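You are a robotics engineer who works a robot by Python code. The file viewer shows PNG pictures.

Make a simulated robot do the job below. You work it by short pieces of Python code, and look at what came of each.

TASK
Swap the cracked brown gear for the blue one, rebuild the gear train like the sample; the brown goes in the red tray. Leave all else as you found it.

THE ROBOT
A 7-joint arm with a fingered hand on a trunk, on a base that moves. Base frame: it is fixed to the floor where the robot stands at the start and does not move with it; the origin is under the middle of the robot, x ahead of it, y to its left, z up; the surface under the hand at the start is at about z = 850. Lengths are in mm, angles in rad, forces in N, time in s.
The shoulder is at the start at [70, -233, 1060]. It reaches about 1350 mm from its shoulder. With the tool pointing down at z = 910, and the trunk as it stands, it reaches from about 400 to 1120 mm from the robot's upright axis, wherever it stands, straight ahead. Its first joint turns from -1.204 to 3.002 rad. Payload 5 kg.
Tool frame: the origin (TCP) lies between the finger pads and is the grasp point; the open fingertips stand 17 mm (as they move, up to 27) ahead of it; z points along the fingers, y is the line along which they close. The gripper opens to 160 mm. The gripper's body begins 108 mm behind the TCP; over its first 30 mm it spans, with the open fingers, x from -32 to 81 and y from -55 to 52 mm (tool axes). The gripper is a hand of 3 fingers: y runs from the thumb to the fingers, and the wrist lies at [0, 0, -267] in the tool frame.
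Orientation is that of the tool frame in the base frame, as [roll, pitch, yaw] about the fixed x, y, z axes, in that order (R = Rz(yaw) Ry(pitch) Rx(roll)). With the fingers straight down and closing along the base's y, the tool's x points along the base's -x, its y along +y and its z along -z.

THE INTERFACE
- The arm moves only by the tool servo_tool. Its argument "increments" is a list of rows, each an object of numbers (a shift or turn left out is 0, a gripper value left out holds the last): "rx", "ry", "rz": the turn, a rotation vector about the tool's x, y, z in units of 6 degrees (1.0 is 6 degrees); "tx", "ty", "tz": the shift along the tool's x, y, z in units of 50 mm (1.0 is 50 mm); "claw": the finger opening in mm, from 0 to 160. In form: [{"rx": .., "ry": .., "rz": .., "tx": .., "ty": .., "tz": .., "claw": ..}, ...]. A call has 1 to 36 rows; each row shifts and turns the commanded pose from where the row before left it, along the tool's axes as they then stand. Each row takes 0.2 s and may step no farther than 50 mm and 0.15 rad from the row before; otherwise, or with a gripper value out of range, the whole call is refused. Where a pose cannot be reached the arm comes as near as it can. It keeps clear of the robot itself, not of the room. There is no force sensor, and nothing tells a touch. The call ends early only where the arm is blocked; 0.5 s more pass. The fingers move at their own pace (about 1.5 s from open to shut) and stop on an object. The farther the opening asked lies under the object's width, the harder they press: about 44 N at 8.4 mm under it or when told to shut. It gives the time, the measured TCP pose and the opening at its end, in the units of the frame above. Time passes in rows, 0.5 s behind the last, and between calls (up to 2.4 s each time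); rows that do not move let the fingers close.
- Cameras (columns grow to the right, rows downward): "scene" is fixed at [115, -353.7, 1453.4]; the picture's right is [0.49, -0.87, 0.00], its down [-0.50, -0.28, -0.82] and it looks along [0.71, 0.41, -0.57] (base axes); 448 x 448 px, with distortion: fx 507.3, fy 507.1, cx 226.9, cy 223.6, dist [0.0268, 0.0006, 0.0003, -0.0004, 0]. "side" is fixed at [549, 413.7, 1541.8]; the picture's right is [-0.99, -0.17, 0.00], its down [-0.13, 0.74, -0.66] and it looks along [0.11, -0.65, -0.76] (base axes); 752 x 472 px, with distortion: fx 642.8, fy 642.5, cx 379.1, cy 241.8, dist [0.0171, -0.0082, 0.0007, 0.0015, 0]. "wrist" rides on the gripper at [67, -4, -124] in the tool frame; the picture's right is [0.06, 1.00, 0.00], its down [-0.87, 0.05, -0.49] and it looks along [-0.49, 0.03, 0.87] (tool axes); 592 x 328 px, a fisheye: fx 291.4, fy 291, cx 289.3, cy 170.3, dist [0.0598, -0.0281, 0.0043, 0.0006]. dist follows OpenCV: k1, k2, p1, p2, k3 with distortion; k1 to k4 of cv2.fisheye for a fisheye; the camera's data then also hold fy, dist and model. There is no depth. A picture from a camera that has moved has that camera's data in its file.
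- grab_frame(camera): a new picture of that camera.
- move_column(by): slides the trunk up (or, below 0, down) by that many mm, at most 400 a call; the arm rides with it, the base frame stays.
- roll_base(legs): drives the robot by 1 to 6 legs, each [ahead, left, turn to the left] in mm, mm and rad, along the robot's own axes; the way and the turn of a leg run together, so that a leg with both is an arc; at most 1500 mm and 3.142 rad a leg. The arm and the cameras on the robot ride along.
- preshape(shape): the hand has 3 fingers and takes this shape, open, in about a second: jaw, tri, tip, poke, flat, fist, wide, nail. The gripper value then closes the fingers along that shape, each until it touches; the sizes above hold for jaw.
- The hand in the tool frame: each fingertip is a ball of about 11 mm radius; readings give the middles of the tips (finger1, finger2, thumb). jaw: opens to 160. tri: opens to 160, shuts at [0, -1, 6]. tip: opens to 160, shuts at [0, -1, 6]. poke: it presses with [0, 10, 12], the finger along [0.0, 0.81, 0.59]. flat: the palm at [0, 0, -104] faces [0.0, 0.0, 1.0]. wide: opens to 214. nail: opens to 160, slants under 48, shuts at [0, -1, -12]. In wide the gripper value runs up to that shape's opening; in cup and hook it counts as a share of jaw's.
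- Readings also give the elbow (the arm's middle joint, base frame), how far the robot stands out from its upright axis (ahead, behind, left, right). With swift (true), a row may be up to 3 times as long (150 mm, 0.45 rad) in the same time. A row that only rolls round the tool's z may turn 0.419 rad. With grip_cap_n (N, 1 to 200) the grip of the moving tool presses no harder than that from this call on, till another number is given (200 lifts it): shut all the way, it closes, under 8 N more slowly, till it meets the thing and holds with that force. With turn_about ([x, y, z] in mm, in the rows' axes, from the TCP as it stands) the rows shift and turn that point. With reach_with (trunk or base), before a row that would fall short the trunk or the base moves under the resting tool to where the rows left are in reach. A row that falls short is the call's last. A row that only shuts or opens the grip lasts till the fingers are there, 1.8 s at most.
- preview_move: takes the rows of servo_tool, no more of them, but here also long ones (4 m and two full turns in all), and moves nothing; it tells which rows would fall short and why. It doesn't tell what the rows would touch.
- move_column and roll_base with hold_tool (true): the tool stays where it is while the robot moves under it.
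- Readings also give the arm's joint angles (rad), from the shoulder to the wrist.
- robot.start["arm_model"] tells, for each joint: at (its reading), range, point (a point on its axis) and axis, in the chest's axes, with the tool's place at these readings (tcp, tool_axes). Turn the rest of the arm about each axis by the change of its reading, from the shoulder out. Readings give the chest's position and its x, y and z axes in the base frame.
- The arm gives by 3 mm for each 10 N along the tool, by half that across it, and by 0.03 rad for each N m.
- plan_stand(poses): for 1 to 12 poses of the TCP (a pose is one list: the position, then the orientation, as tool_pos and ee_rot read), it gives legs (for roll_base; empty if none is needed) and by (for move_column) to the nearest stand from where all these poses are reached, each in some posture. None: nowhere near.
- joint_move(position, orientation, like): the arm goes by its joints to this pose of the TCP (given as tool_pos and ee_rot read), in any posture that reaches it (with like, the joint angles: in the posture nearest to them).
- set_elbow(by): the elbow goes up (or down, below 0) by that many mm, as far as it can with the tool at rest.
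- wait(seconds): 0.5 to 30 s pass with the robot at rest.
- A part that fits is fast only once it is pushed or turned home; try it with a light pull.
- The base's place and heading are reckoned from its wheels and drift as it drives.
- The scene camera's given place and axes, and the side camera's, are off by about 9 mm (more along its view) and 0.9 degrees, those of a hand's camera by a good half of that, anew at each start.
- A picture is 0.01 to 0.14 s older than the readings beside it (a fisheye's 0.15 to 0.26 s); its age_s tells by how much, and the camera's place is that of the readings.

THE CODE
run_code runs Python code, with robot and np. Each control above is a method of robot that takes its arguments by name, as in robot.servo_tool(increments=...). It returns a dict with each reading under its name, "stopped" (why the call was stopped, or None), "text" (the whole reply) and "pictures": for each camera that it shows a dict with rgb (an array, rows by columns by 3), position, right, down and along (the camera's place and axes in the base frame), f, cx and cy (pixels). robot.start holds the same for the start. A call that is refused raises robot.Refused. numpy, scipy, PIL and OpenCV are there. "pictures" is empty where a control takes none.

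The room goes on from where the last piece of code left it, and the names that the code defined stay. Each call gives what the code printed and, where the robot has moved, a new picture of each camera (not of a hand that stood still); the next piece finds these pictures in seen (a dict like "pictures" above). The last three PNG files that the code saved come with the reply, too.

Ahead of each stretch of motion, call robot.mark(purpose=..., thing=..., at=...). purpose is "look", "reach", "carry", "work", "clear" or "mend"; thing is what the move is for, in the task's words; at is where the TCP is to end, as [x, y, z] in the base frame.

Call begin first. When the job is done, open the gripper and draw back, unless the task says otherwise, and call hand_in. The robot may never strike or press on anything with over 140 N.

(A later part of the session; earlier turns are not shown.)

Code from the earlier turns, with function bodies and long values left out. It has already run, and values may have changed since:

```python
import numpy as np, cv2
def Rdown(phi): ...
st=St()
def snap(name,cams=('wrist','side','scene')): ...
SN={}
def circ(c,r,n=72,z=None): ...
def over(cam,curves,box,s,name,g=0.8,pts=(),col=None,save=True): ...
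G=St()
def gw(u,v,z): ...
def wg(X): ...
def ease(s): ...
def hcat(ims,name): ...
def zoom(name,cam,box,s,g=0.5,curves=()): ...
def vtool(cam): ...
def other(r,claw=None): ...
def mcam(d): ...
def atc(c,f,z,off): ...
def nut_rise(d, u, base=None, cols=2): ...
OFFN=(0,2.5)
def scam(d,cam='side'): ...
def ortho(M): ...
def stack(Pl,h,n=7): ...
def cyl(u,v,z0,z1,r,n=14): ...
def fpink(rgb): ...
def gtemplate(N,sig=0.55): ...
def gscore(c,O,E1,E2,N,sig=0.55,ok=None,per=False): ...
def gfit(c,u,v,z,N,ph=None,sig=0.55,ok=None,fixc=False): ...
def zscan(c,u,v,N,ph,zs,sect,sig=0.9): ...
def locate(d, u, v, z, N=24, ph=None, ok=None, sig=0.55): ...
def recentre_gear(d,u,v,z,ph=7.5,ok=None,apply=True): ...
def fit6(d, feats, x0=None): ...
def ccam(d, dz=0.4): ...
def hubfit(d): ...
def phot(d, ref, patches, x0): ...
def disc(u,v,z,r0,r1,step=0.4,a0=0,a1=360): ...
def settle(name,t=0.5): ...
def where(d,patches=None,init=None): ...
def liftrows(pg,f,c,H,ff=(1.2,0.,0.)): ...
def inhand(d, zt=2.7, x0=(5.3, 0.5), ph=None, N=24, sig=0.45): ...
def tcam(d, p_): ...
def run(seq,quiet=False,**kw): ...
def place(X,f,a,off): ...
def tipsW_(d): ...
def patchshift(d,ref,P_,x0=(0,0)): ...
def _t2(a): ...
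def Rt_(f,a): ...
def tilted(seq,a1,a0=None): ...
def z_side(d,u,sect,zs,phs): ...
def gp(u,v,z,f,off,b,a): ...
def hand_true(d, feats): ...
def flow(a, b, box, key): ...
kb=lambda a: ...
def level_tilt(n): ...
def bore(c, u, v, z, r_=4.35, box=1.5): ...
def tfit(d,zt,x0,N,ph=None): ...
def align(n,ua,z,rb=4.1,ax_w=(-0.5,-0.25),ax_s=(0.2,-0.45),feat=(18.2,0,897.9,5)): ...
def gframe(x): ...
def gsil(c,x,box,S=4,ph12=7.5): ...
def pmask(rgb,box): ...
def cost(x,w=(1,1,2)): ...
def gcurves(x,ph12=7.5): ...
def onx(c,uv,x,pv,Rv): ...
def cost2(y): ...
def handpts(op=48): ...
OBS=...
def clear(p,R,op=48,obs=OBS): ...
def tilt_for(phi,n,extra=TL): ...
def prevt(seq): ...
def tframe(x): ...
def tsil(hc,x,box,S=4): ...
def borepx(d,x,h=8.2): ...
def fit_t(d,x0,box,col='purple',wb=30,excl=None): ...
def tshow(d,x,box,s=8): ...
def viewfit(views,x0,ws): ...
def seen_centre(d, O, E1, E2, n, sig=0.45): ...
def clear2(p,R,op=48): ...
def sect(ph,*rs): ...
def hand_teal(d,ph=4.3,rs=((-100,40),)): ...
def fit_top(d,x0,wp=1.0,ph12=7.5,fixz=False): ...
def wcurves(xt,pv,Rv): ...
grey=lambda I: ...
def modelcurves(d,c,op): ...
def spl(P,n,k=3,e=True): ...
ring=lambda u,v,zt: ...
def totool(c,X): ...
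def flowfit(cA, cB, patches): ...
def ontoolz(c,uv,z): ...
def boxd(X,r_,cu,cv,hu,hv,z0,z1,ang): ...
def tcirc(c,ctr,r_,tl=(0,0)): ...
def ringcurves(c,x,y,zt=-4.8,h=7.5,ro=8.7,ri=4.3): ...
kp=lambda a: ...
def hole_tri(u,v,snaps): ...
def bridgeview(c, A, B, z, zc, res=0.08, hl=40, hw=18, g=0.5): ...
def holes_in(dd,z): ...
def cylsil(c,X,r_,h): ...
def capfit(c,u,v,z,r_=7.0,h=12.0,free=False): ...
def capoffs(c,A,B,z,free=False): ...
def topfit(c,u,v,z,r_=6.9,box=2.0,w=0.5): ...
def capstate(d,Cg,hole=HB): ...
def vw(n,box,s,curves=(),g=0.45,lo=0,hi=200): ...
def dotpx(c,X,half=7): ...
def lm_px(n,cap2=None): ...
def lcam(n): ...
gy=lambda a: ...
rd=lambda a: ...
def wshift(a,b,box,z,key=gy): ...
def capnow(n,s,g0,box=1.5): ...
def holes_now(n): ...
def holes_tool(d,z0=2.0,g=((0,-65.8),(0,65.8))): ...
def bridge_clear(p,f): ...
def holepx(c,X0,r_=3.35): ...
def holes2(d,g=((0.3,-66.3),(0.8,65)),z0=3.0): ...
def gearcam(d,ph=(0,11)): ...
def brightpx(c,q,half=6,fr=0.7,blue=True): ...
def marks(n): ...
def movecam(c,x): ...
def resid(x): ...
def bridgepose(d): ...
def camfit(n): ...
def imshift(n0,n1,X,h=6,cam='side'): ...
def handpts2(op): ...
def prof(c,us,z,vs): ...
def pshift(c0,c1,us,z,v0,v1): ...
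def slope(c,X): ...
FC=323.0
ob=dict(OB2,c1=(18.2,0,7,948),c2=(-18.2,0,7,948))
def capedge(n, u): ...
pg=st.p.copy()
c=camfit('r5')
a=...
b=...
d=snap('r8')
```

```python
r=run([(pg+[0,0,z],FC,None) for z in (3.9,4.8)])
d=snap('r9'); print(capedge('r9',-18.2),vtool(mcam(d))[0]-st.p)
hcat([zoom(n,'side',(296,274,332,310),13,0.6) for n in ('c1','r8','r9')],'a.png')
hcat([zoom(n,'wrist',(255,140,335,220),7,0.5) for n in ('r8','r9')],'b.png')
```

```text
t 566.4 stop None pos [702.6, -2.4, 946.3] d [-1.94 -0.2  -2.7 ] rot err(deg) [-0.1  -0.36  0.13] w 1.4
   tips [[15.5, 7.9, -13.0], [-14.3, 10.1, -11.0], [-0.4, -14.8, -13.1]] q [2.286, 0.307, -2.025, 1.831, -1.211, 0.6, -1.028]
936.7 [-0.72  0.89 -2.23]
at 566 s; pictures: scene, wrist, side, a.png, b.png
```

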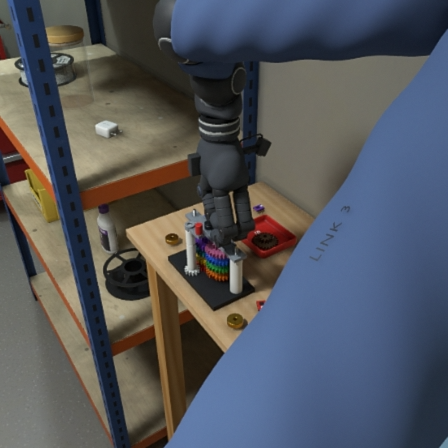

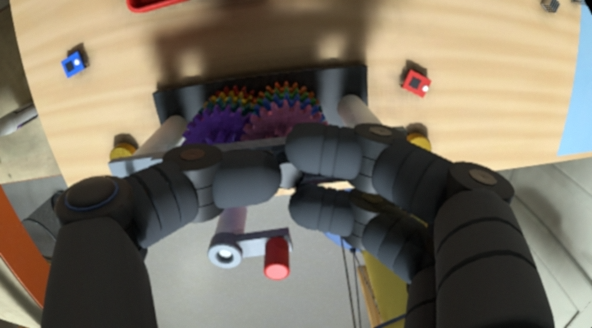

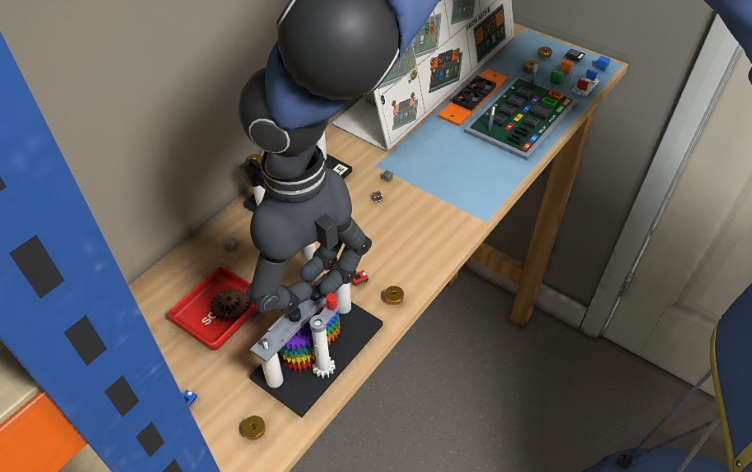

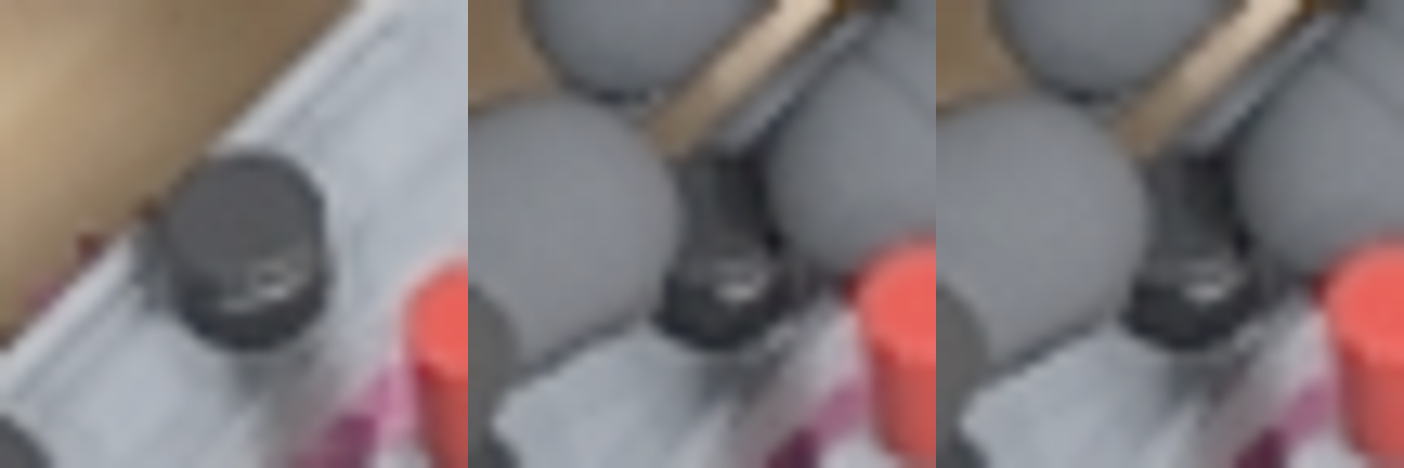

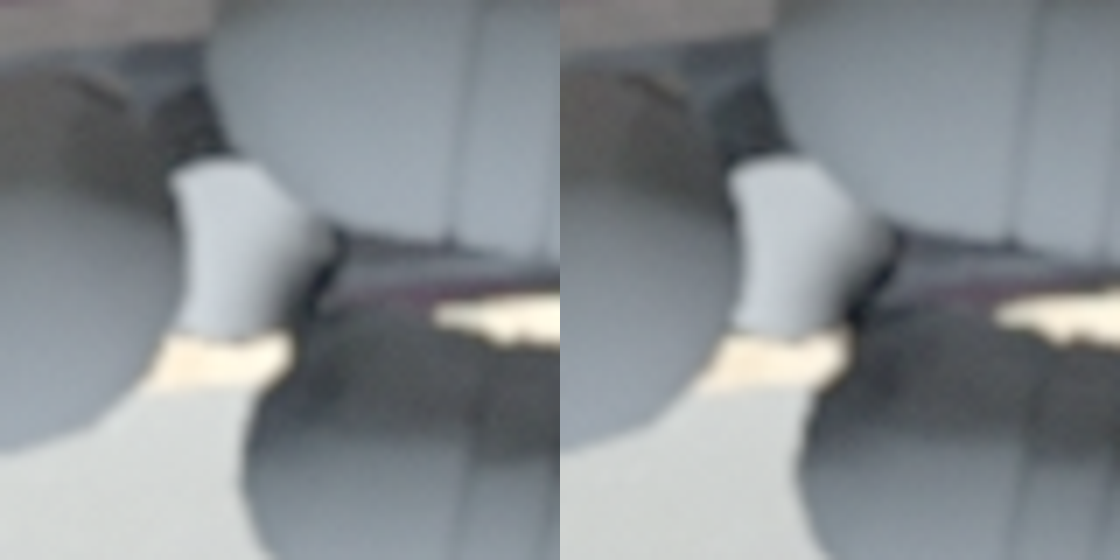

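```python
robot.mark(purpose='clear',thing='second black axle cap',at=[float(x) for x in pg+[0,0,25]])
r=run([(pg+[0,0,2.6],FC,18),(pg+[0,0,2.6],FC,18)],grip_cap_n=200,quiet=True)
FN=425.0; NBt=gw(-120.4,41.6,862.5)
pB=atc(NBt,FN,869.3,OFFN)
robot.mark(purpose='reach',thing='near brass nut of the gearbox',at=[float(x) for x in pB])
p0=st.p.copy(); pe=pB.copy(); pe[2]=935
Q=spl([p0,p0+[0,0,25],p0+[0,0,42],(p0+pe)/2*[1,1,0]+[0,0,992],pe*[1,1,0]+[0,0,985],pe],14)
seq=[(q,FC+(FN-FC)*ease((i-2)/10.5),None) for i,q in enumerate(Q)]
seq=tilted(seq,0.)
ob2=dict(ob,pillarB=OBS['pillarB'],bend=(-70,0,14,936))
print([round(min(clear(s[0],Rt_(s[1],s[3]),19,ob2).values()),1) for s in seq],np.abs(np.diff([s[1] for s in seq])).max())
r=run(seq,swift=True)
r=other(robot.preshape(shape='jaw'),160)
d=snap('t0')
print(capedge('t0',18.2),capedge('t0',-18.2))
c=mcam(d); t=topfit(c,-120.4,41.6,862.5,12.3,3); b_=bore(c,*t[0],862.5,3.0,2); print(t,b_,vtool(c)[0]-st.p)
over(c,[circ(gw(*t[0],862.5),12.3)],(200,20,400,200),6,'a.png',0.6)
```

```text
[np.float64(8.6), np.float64(17.0), np.float64(22.8), np.float64(28.1), np.float64(25.4), np.float64(24.1), np.float64(27.7), np.float64(40.6), np.float64(45.2), np.float64(44.5), np.float64(38.0), np.float64(29.4), np.float64(21.1), np.float64(14.9)] 12.104308390022709
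t 570.6 stop None pos [615.3, -71.6, 933.0] d [ 0.06 -1.1  -2.  ] rot err(deg) [-0.08 -0.44  0.19] w 17.1
   tips [[14.9, 19.3, -12.1], [-15.0, 20.5, -10.6], [0.1, -20.4, -13.5]] q [2.442, 0.433, -2.149, 2.124, -1.03, 0.567, -2.66]
t 571.5 stop None pos [615.5, -71.6, 933.3] d [ 0.26 -1.1  -1.7 ] rot err(deg) [ 0.02 -0.36  0.08] w 151.2
   tips [[15.3, 84.8, 8.4], [-16.0, 85.7, 8.0], [0.1, -88.8, 5.3]] q [2.442, 0.433, -2.15, 2.122, -1.03, 0.567, -2.66]
936.7 936.65
(array([-119.43,   41.74]), 4.62) (array([-121.35,   41.08]), np.float64(7.3)) [-0.1   0.54 -0.92]
at 572 s; pictures: scene, wrist, side, a.png
```

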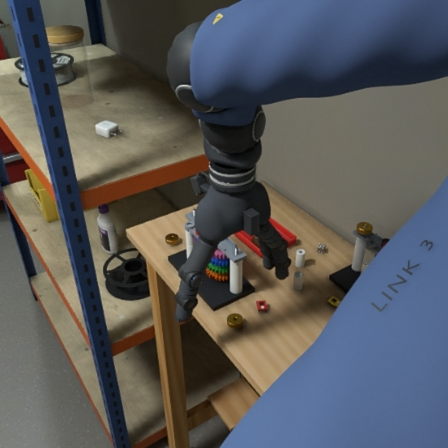

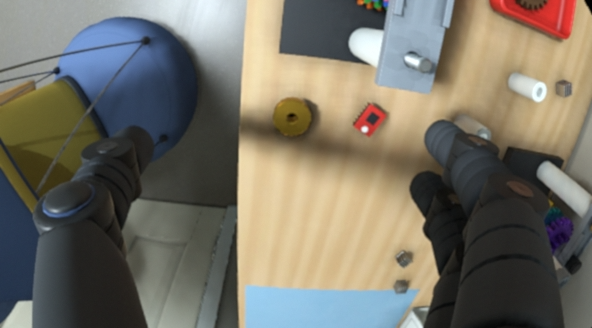

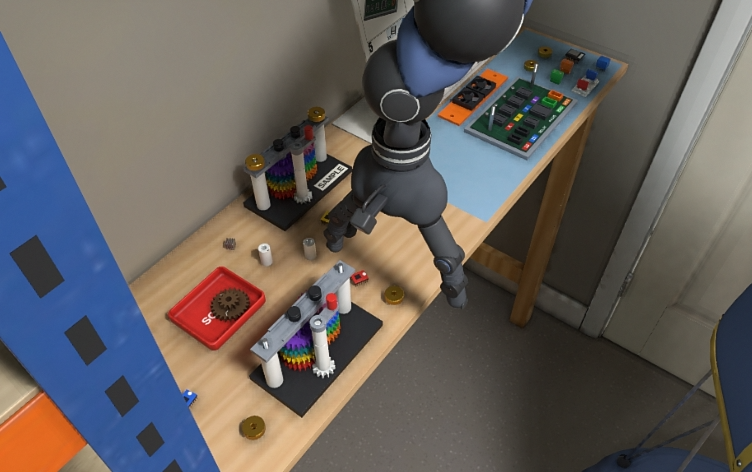

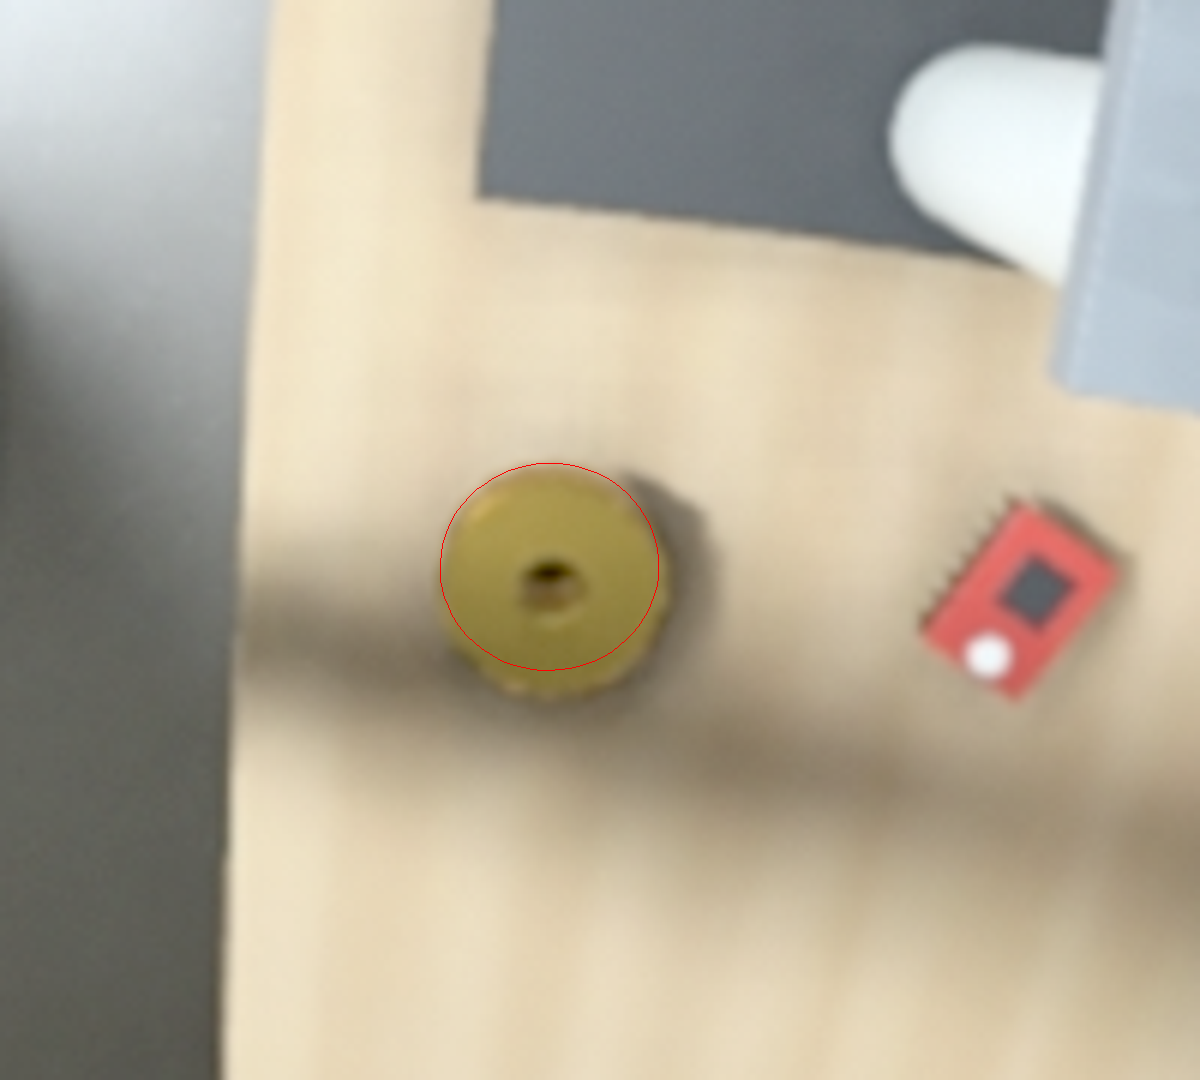

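```python
p0=st.p.copy(); pe=pB.copy(); pe[2]=880
zs=[933,929,923,916,908,899,890,883,880]; cl=[135,110,86,64,45,32,29,29,29]
r=run([(np.r_[pe[:2],z],FN,c_) for z,c_ in zip(zs,cl)])
d=settle('t1')
c=mcam(d); b_=bore(c,-120.6,41.5,862.5,3.0,2.5); t=topfit(c,*b_[0],862.5,12.7,1.5); print(t,b_,vtool(c)[0]-st.p,totool(c,gw(*b_[0],862.5)))
over(c,[circ(gw(*b_[0],862.5),12.7),circ(gw(*b_[0],862.5),3)],(220,80,370,230),7,'a.png',0.6)
hcat([zoom(n,'wrist',(235,100,355,220),5,0.5) for n in ('s27','b12','b13')],'b.png')
for n in ('s27','s28','b11','b12','b13'): print(n,SN[n]['cmd'][0][2],SN[n]['r']['tool_pos'][2],SN[n]['r']['width'],SN[n]['r']['fingertips'])
```

```text
t 573.8 stop None pos [614.8, -71.3, 879.8] d [-0.44 -0.8  -0.2 ] rot err(deg) [-0.08 -0.31  0.08] w 34.1
   tips [[15.1, 26.4, 5.0], [-14.9, 26.0, 6.9], [0.7, -32.3, 5.3]] q [2.372, 0.422, -2.176, 2.15, -0.993, 0.471, -2.634]
t 574.3 stop None pos [614.8, -71.4, 879.9] d [-0.44 -0.9  -0.1 ] rot err(deg) [ 0.02 -0.36  0.08] w 28.5
   tips [[15.7, 22.2, 5.7], [-14.8, 22.5, 6.6], [0.3, -25.3, 3.7]] q [2.372, 0.424, -2.176, 2.15, -0.993, 0.471, -2.634]
(array([-117.88,   42.14]), 4.61) (array([-119.53,   40.52]), np.float64(3.6)) [0.34 2.01 0.03] [[-1.21  3.95 17.56]]
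s27 966.0 965.9 20.7 [[15.2, 19.0, 5.6], [-15.4, 18.0, 5.1], [0.4, -20.0, 3.5]]
s28 876.0 873.9 20.7 [[15.2, 19.0, 5.6], [-15.4, 18.0, 5.1], [0.4, -20.0, 3.5]]
b11 955.3000000000003 955.4 19.3 [[14.6, 18.9, 4.2], [-14.7, 19.4, 5.6], [-0.5, -19.9, 4.0]]
b12 959.8000000000003 959.4 18.1 [[13.8, 18.7, 5.9], [-15.2, 18.4, 5.9], [0.5, -17.9, 4.3]]
b13 866.5000000000002 869.0 17.4 [[13.8, 18.7, 5.9], [-14.7, 19.5, 5.9], [0.0, -20.5, 3.6]]
at 574 s; pictures: scene, wrist, side, a.png, b.png
```

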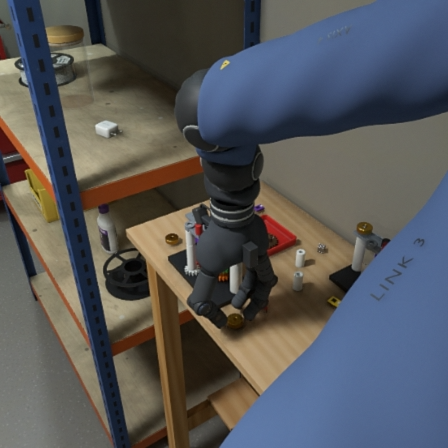

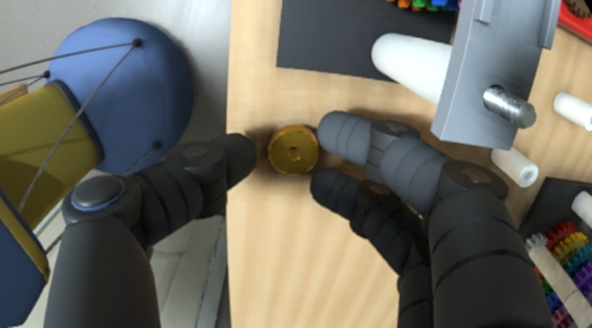

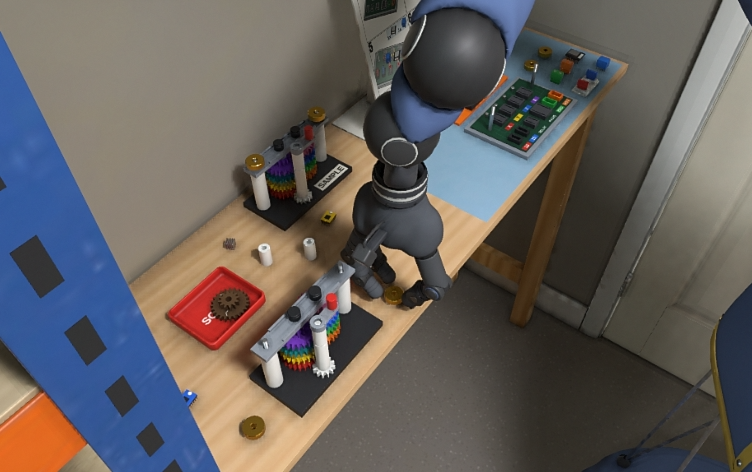

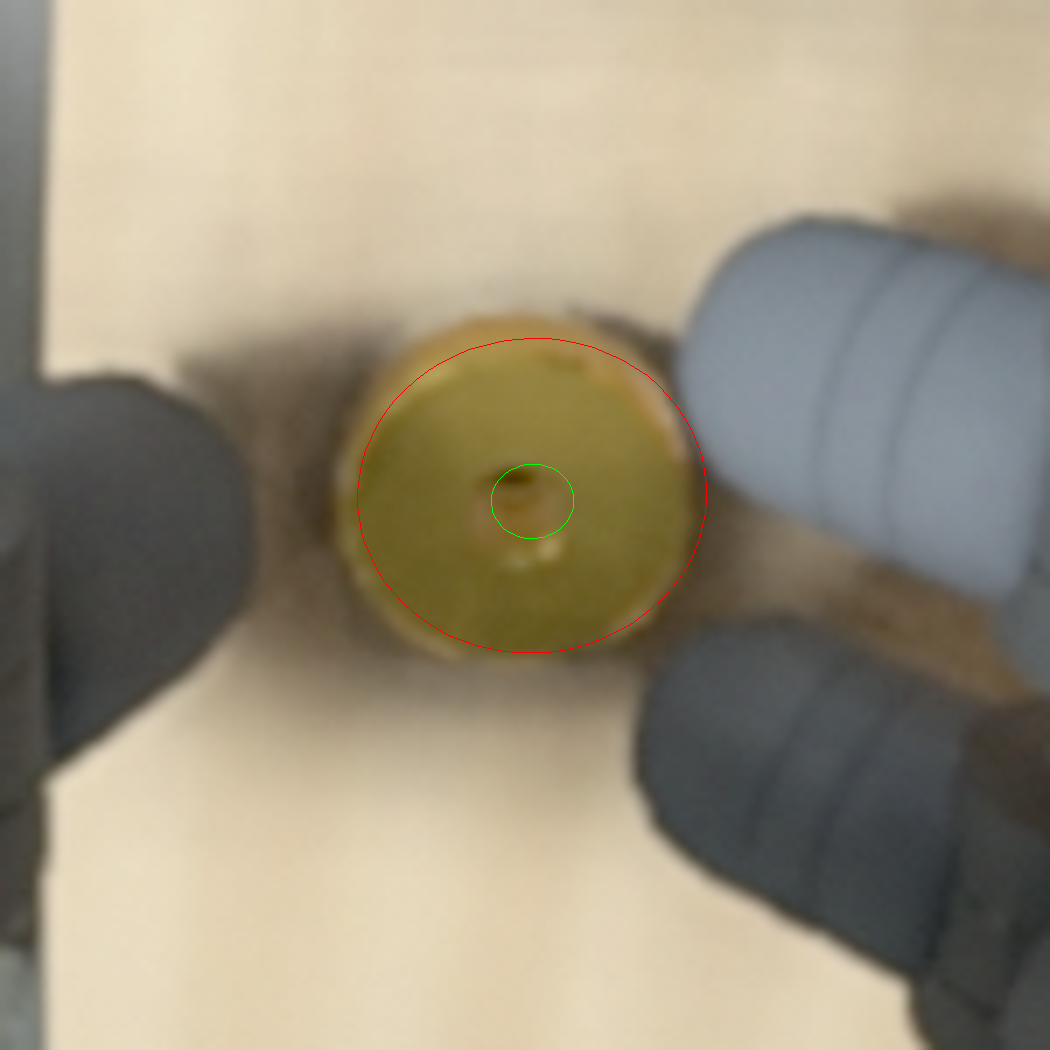

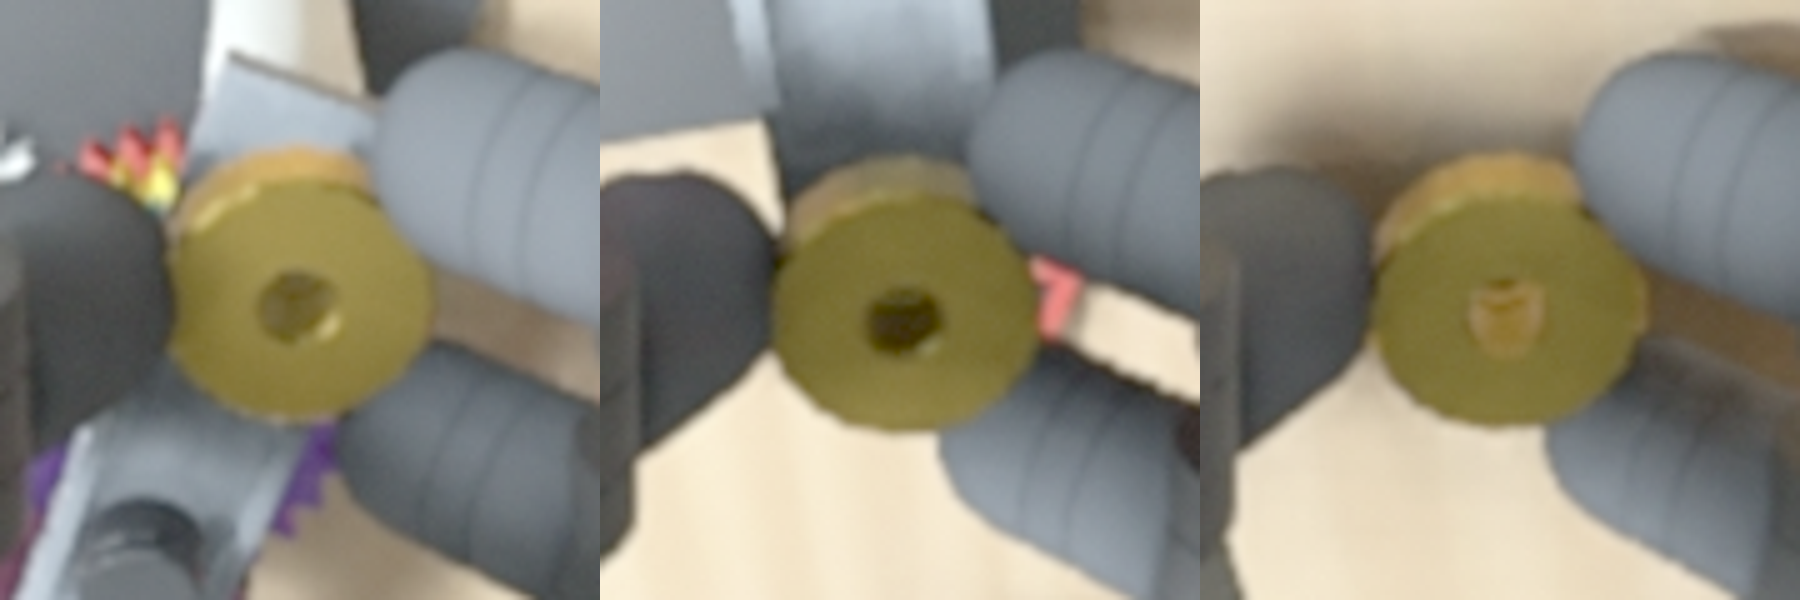

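```python
print('held before',ontoolz(mcam(SN['s27']),(294.6,160.6),6),ontoolz(mcam(SN['b13']),(295.8,162),6.3),'now',ontoolz(c,(293.1,152.8),17.5))
Rk=Rdown(FN); p0=st.p.copy(); dv=Rk@np.array([-1.5,0.2,0])
r=run([(p0+dv*k+[0,0,-z],FN,None) for k,z in ((0.7,4),(1,8.5),(1,11.0))])
r=run([(st.p,FN,16.5)],grip_cap_n=12); pg=st.p.copy()
SB=gw(-65.82,0,949)
robot.mark(purpose='carry',thing='near brass nut of the gearbox',at=[float(x) for x in atc(SB,FN,959,OFFN)])
r=run([(pg+[0,0,z],FN,None) for z in (1.5,5,10)])
d=snap('t2'); c=mcam(d)
hcat([zoom(n,'wrist',(235,100,355,220),7,0.5) for n in ('b13','t2')],'a.png')
hcat([zoom('t2','side',(365,255,435,325),12,0.6)],'b.png')
```

```text
held before [-0.6   3.13  6.  ] [-1.47  3.78  6.3 ] now [-2.15  2.71 17.5 ]
t 575.3 stop None pos [614.9, -74.1, 868.5] d [ 0.16 -2.2  -0.5 ] rot err(deg) [-0.14 -0.29  0.08] w 27.6
   tips [[15.0, 24.8, 6.5], [-15.4, 24.7, 5.6], [0.2, -25.1, 5.2]] q [2.358, 0.426, -2.182, 2.155, -0.99, 0.454, -2.634]
t 576.4 stop None pos [614.5, -74.2, 868.2] d [-0.24 -2.3  -0.8 ] rot err(deg) [-0.03 -0.47  0.02] w 19.2
   tips [[15.2, 16.3, 5.3], [-15.9, 17.5, 4.9], [-0.6, -18.8, 3.4]] q [2.358, 0.426, -2.183, 2.155, -0.99, 0.45, -2.632]
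t 577.6 stop None pos [614.4, -74.6, 878.0] d [-0.34 -2.7  -1.  ] rot err(deg) [ 0.08 -0.52  0.02] w 18.9
   tips [[15.2, 16.3, 5.3], [-15.9, 17.5, 4.9], [-0.6, -18.8, 3.4]] q [2.368, 0.429, -2.176, 2.152, -0.998, 0.468, -2.637]
at 578 s; pictures: scene, wrist, side, a.png, b.png
```

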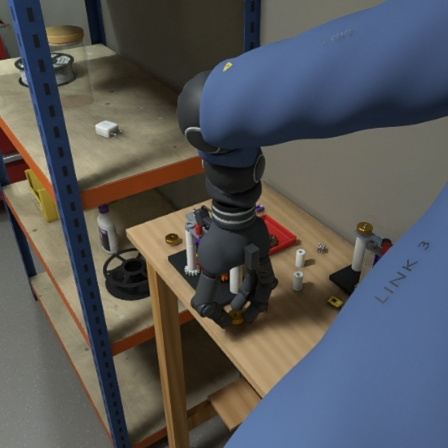

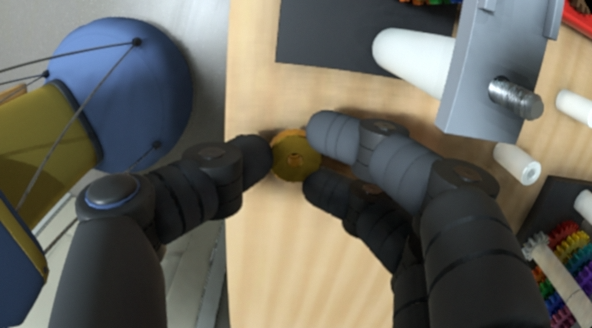

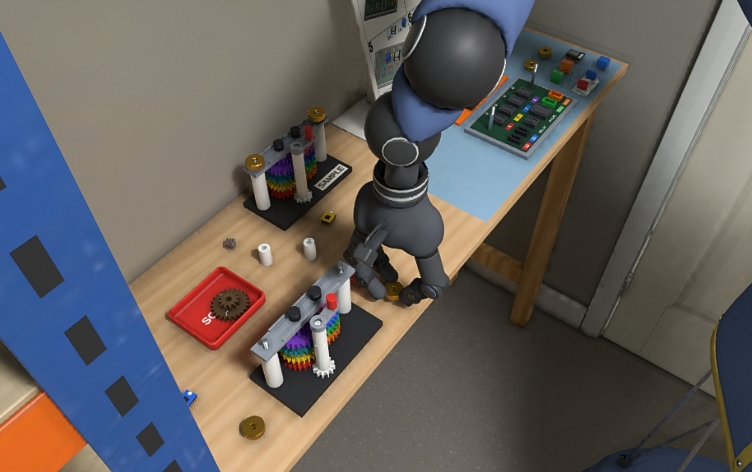

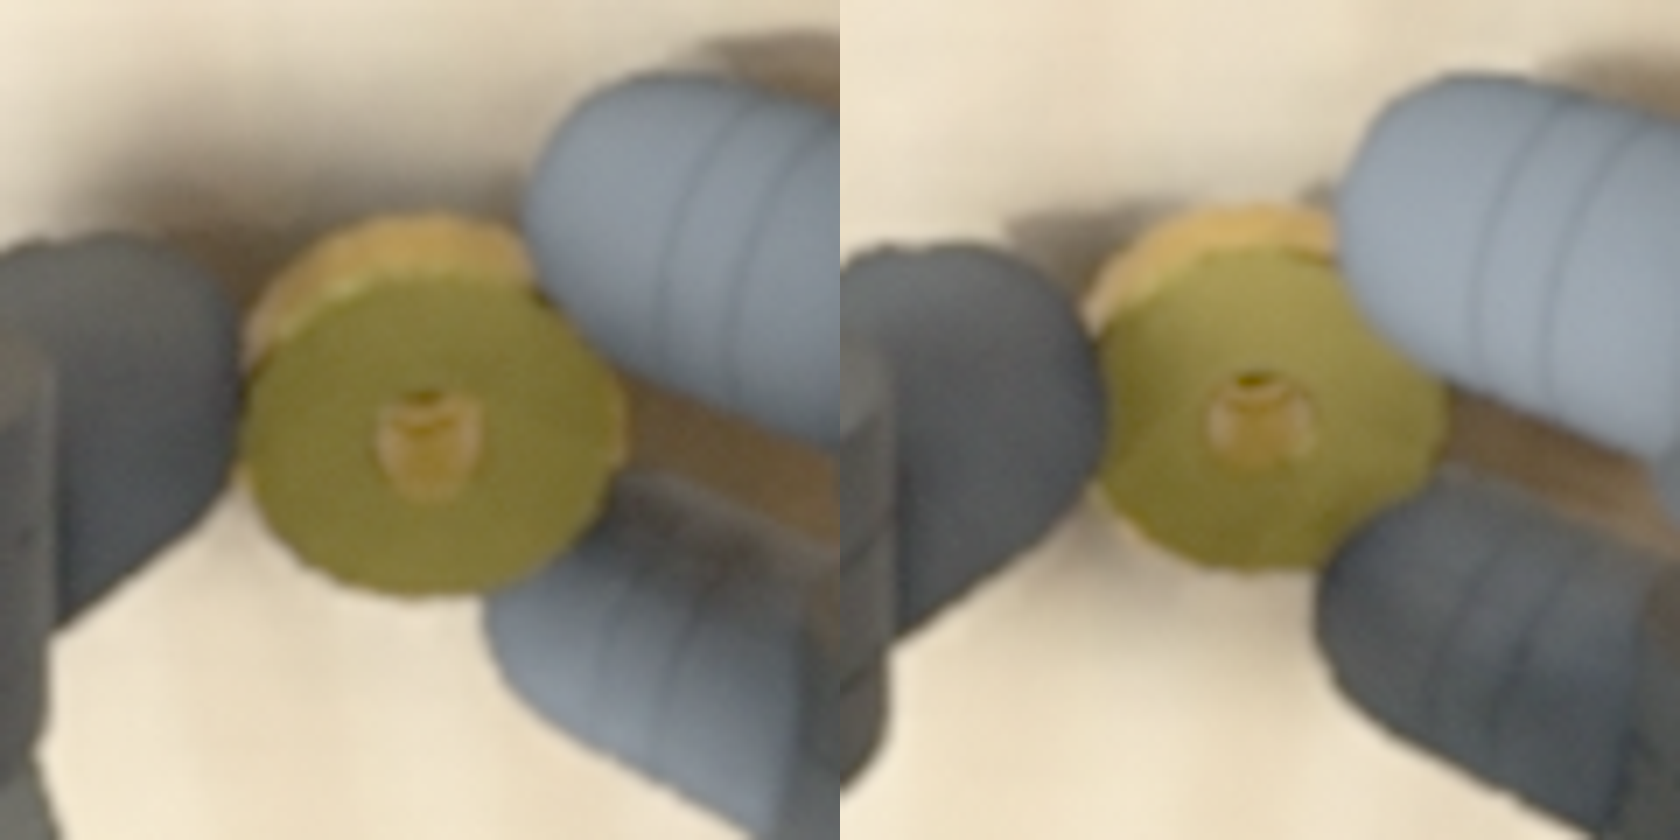

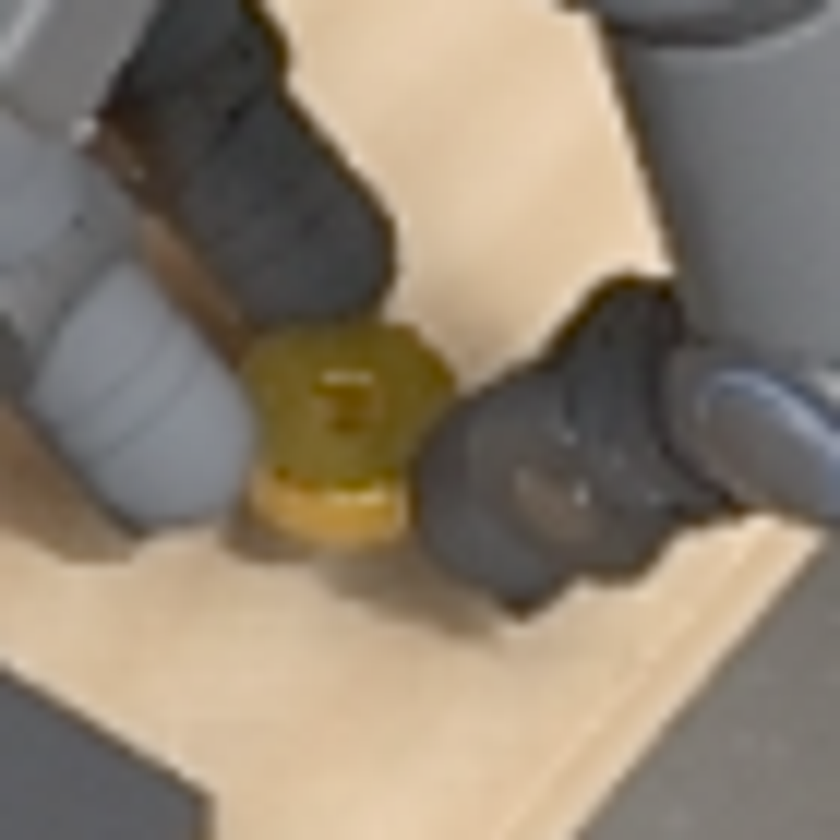

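```python
nt=ontoolz(c,(235+(1260-840)/7-.5,100+420/7-.5),6.2); print('nut in tool',nt)
p0=st.p.copy(); pe=atc(SB,FN,971.5,(0.3,2.8))
Q=spl([p0,p0+[0,0,50],p0*[1,1,0]+[0,0,975],p0*[1,1,0]+[0,0,990]+(pe-p0)*[.15,.15,0],pe*[1,1,0]+[0,0,990],pe],14)
print(np.round(np.array([wg(q) for q in Q]),0))
r=run([(q,FN,None) for q in Q])
d=settle('t3',0.8); c=mcam(d); print(vtool(c)[0]-st.p)
over(c,[circ(gw(-65.82,0,965),12.7),circ(gw(-65.82,0,949),3),np.array([gw(-40,-12,935.3),gw(-78.3,-12,935.3),gw(-78.3,12,935.3),gw(-40,12,935.3)]),circ(gw(-18.2,0,947),6.9)],(200,20,400,220),7,'a.png',0.6)
over(scam(d),[circ(gw(-65.82,0,965),12.7),np.array([gw(-65.82,0,930),gw(-65.82,0,975)])],(315,235,365,290),20,'b.png',0.6)
```

```text
nut in tool [-0.12  3.05  6.2 ]
[[-122.   44.  887.]
 [-122.   44.  896.]
 [-122.   44.  908.]
 [-122.   44.  922.]
 [-122.   44.  936.]
 [-121.   44.  951.]
 [-120.   43.  967.]
 [-116.   40.  981.]
 [-105.   31.  987.]
 [ -94.   23.  989.]
 [ -83.   15.  988.]
 [ -74.    8.  985.]
 [ -68.    4.  979.]
 [ -66.    3.  972.]]
t 580.9 stop None pos [675.7, -41.3, 971.6] d [-0.84 -0.6   0.1 ] rot err(deg) [-0.03 -0.47  0.02] w 18.8
   tips [[15.2, 16.3, 5.3], [-15.9, 17.5, 4.9], [-0.6, -18.8, 3.4]] q [2.438, 0.351, -2.155, 1.939, -1.059, 0.654, -2.758]
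t 581.7 stop None pos [675.8, -41.2, 971.7] d [-0.74 -0.5   0.2 ] rot err(deg) [ 0.08 -0.52  0.02] w 18.8
   tips [[15.2, 16.3, 5.3], [-15.9, 17.5, 4.9], [-0.6, -18.8, 3.4]] q [2.438, 0.351, -2.155, 1.939, -1.059, 0.654, -2.758]
[-1.74  0.94  0.12]
at 582 s; pictures: scene, wrist, side, a.png, b.png
```

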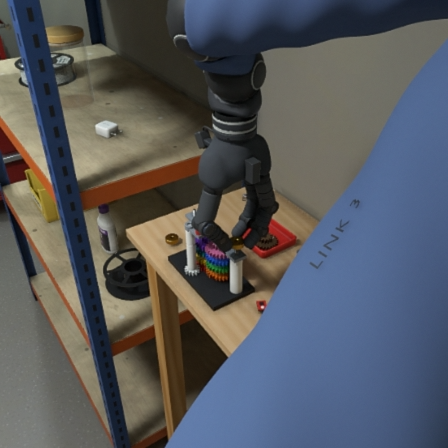

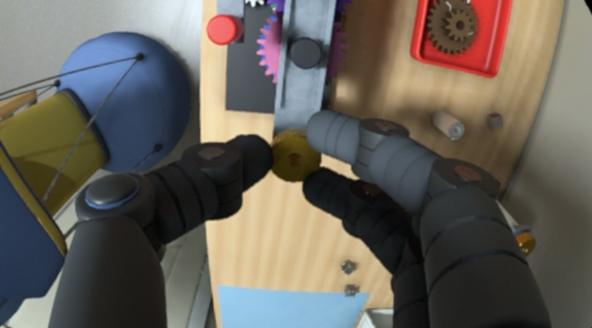

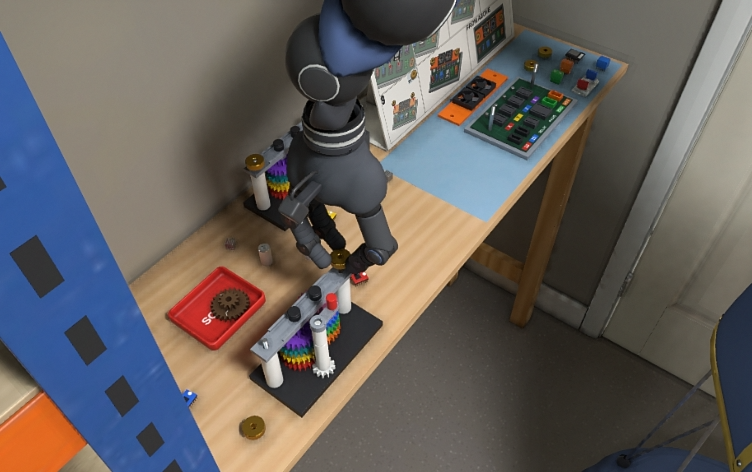

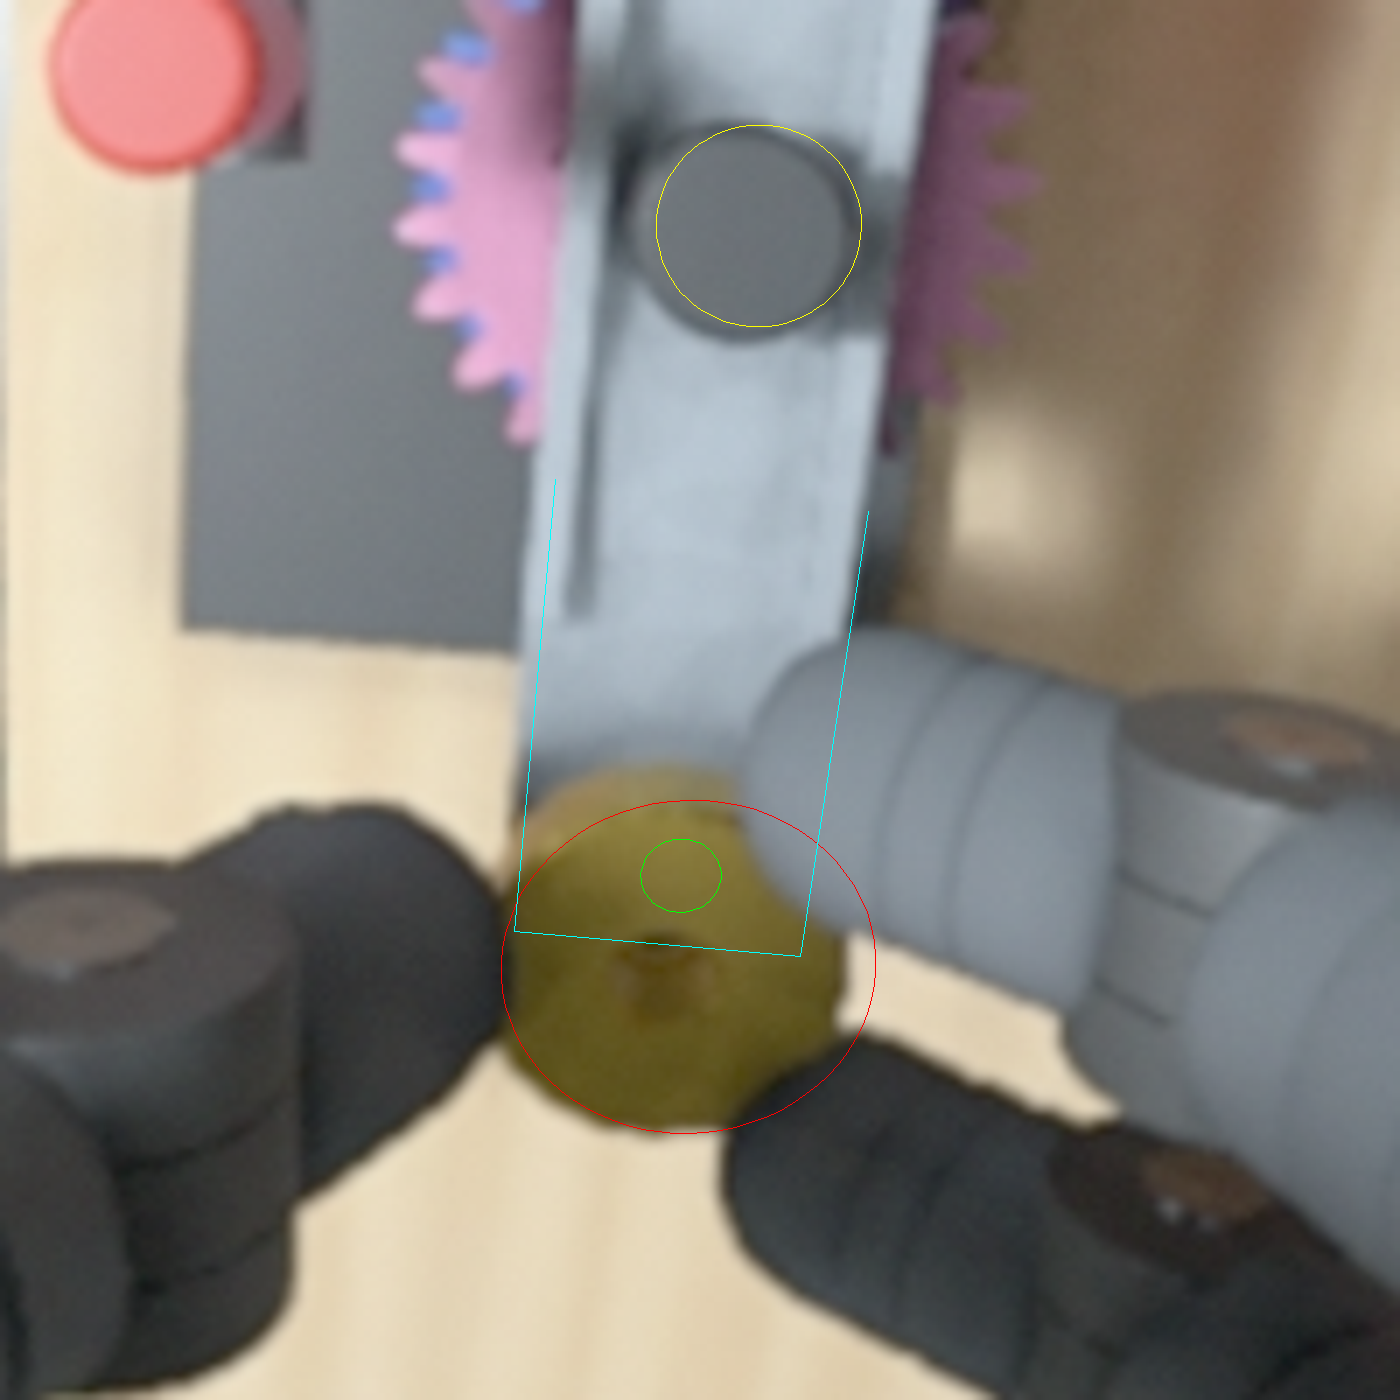

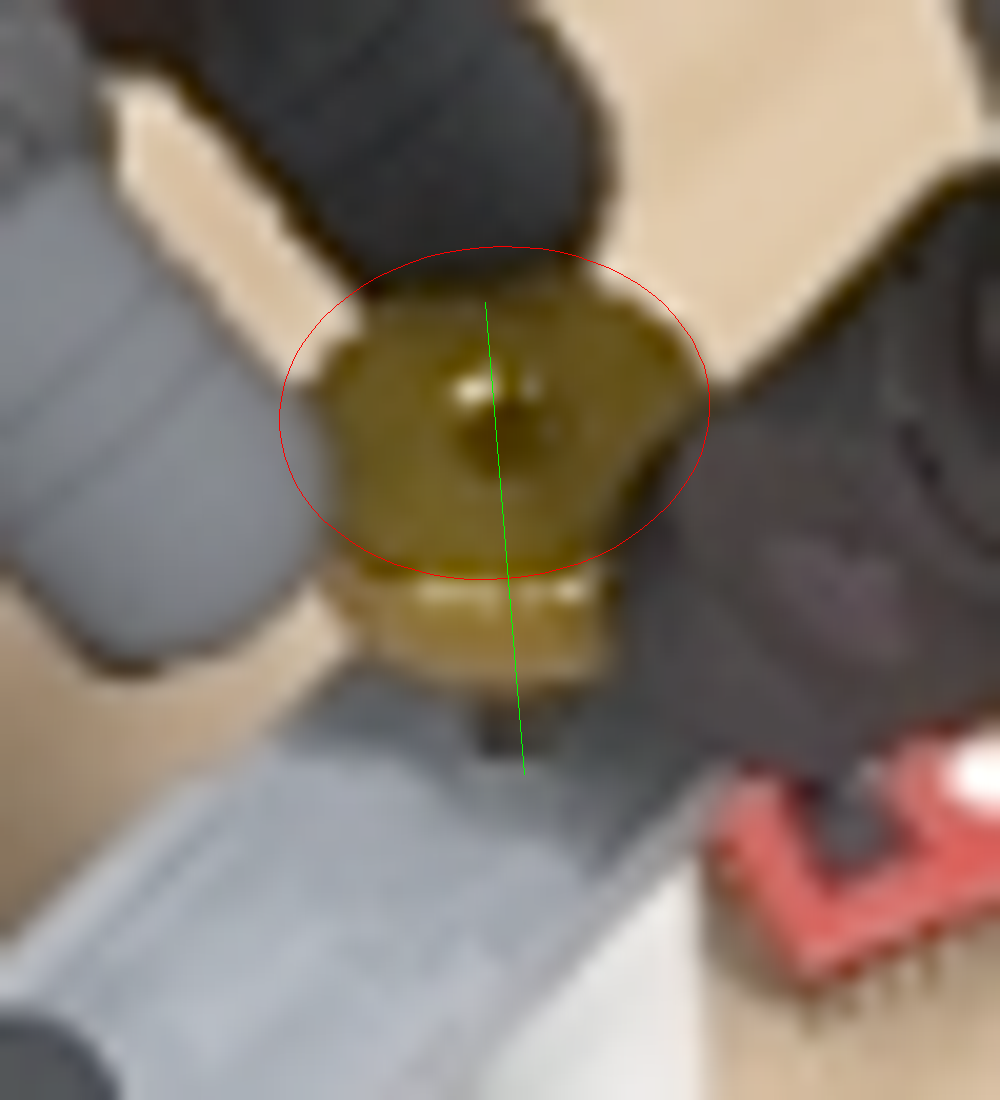

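```python
p0=st.p.copy(); dv=0.5*G.u-0.55*G.v
r=run([(p0+dv*k+[0,0,-z],FN,None) for k,z in ((1,1.2),(1,2.8),(1,4.5),(1,6.5))])
d=settle('t4'); c=mcam(d); print(vtool(c)[0]-st.p,nut_rise(d,-65.82))
hcat([zoom(n,'wrist',(255,120,335,200),8,0.5) for n in ('t3','t4')]+[over(scam(d),[circ(gw(-65.82,0,958.5),12.7),np.array([gw(-65.82,0,930),gw(-65.82,0,975)])],(320,243,360,283),16,'b.png',0.6,save=False)],'a.png')
```

```text
t 582.9 stop None pos [677.0, -42.3, 964.3] d [-0.24 -1.8  -0.7 ] rot err(deg) [ 0.08 -0.52  0.02] w 17.7
   tips [[15.2, 16.3, 5.3], [-15.9, 17.5, 4.9], [-0.6, -18.8, 3.4]] q [2.429, 0.351, -2.157, 1.943, -1.056, 0.644, -2.754]
t 583.4 stop None pos [676.8, -42.7, 964.0] d [-0.44 -2.2  -1.  ] rot err(deg) [ 0.08 -0.52  0.02] w 16.5
   tips [[15.0, 17.4, 5.9], [-14.6, 17.1, 5.4], [-0.4, -19.6, 5.1]] q [2.429, 0.353, -2.157, 1.944, -1.056, 0.642, -2.754]
[-2.28 -0.11  0.48] 947.400000000004
at 583 s; pictures: scene, wrist, side, a.png
```

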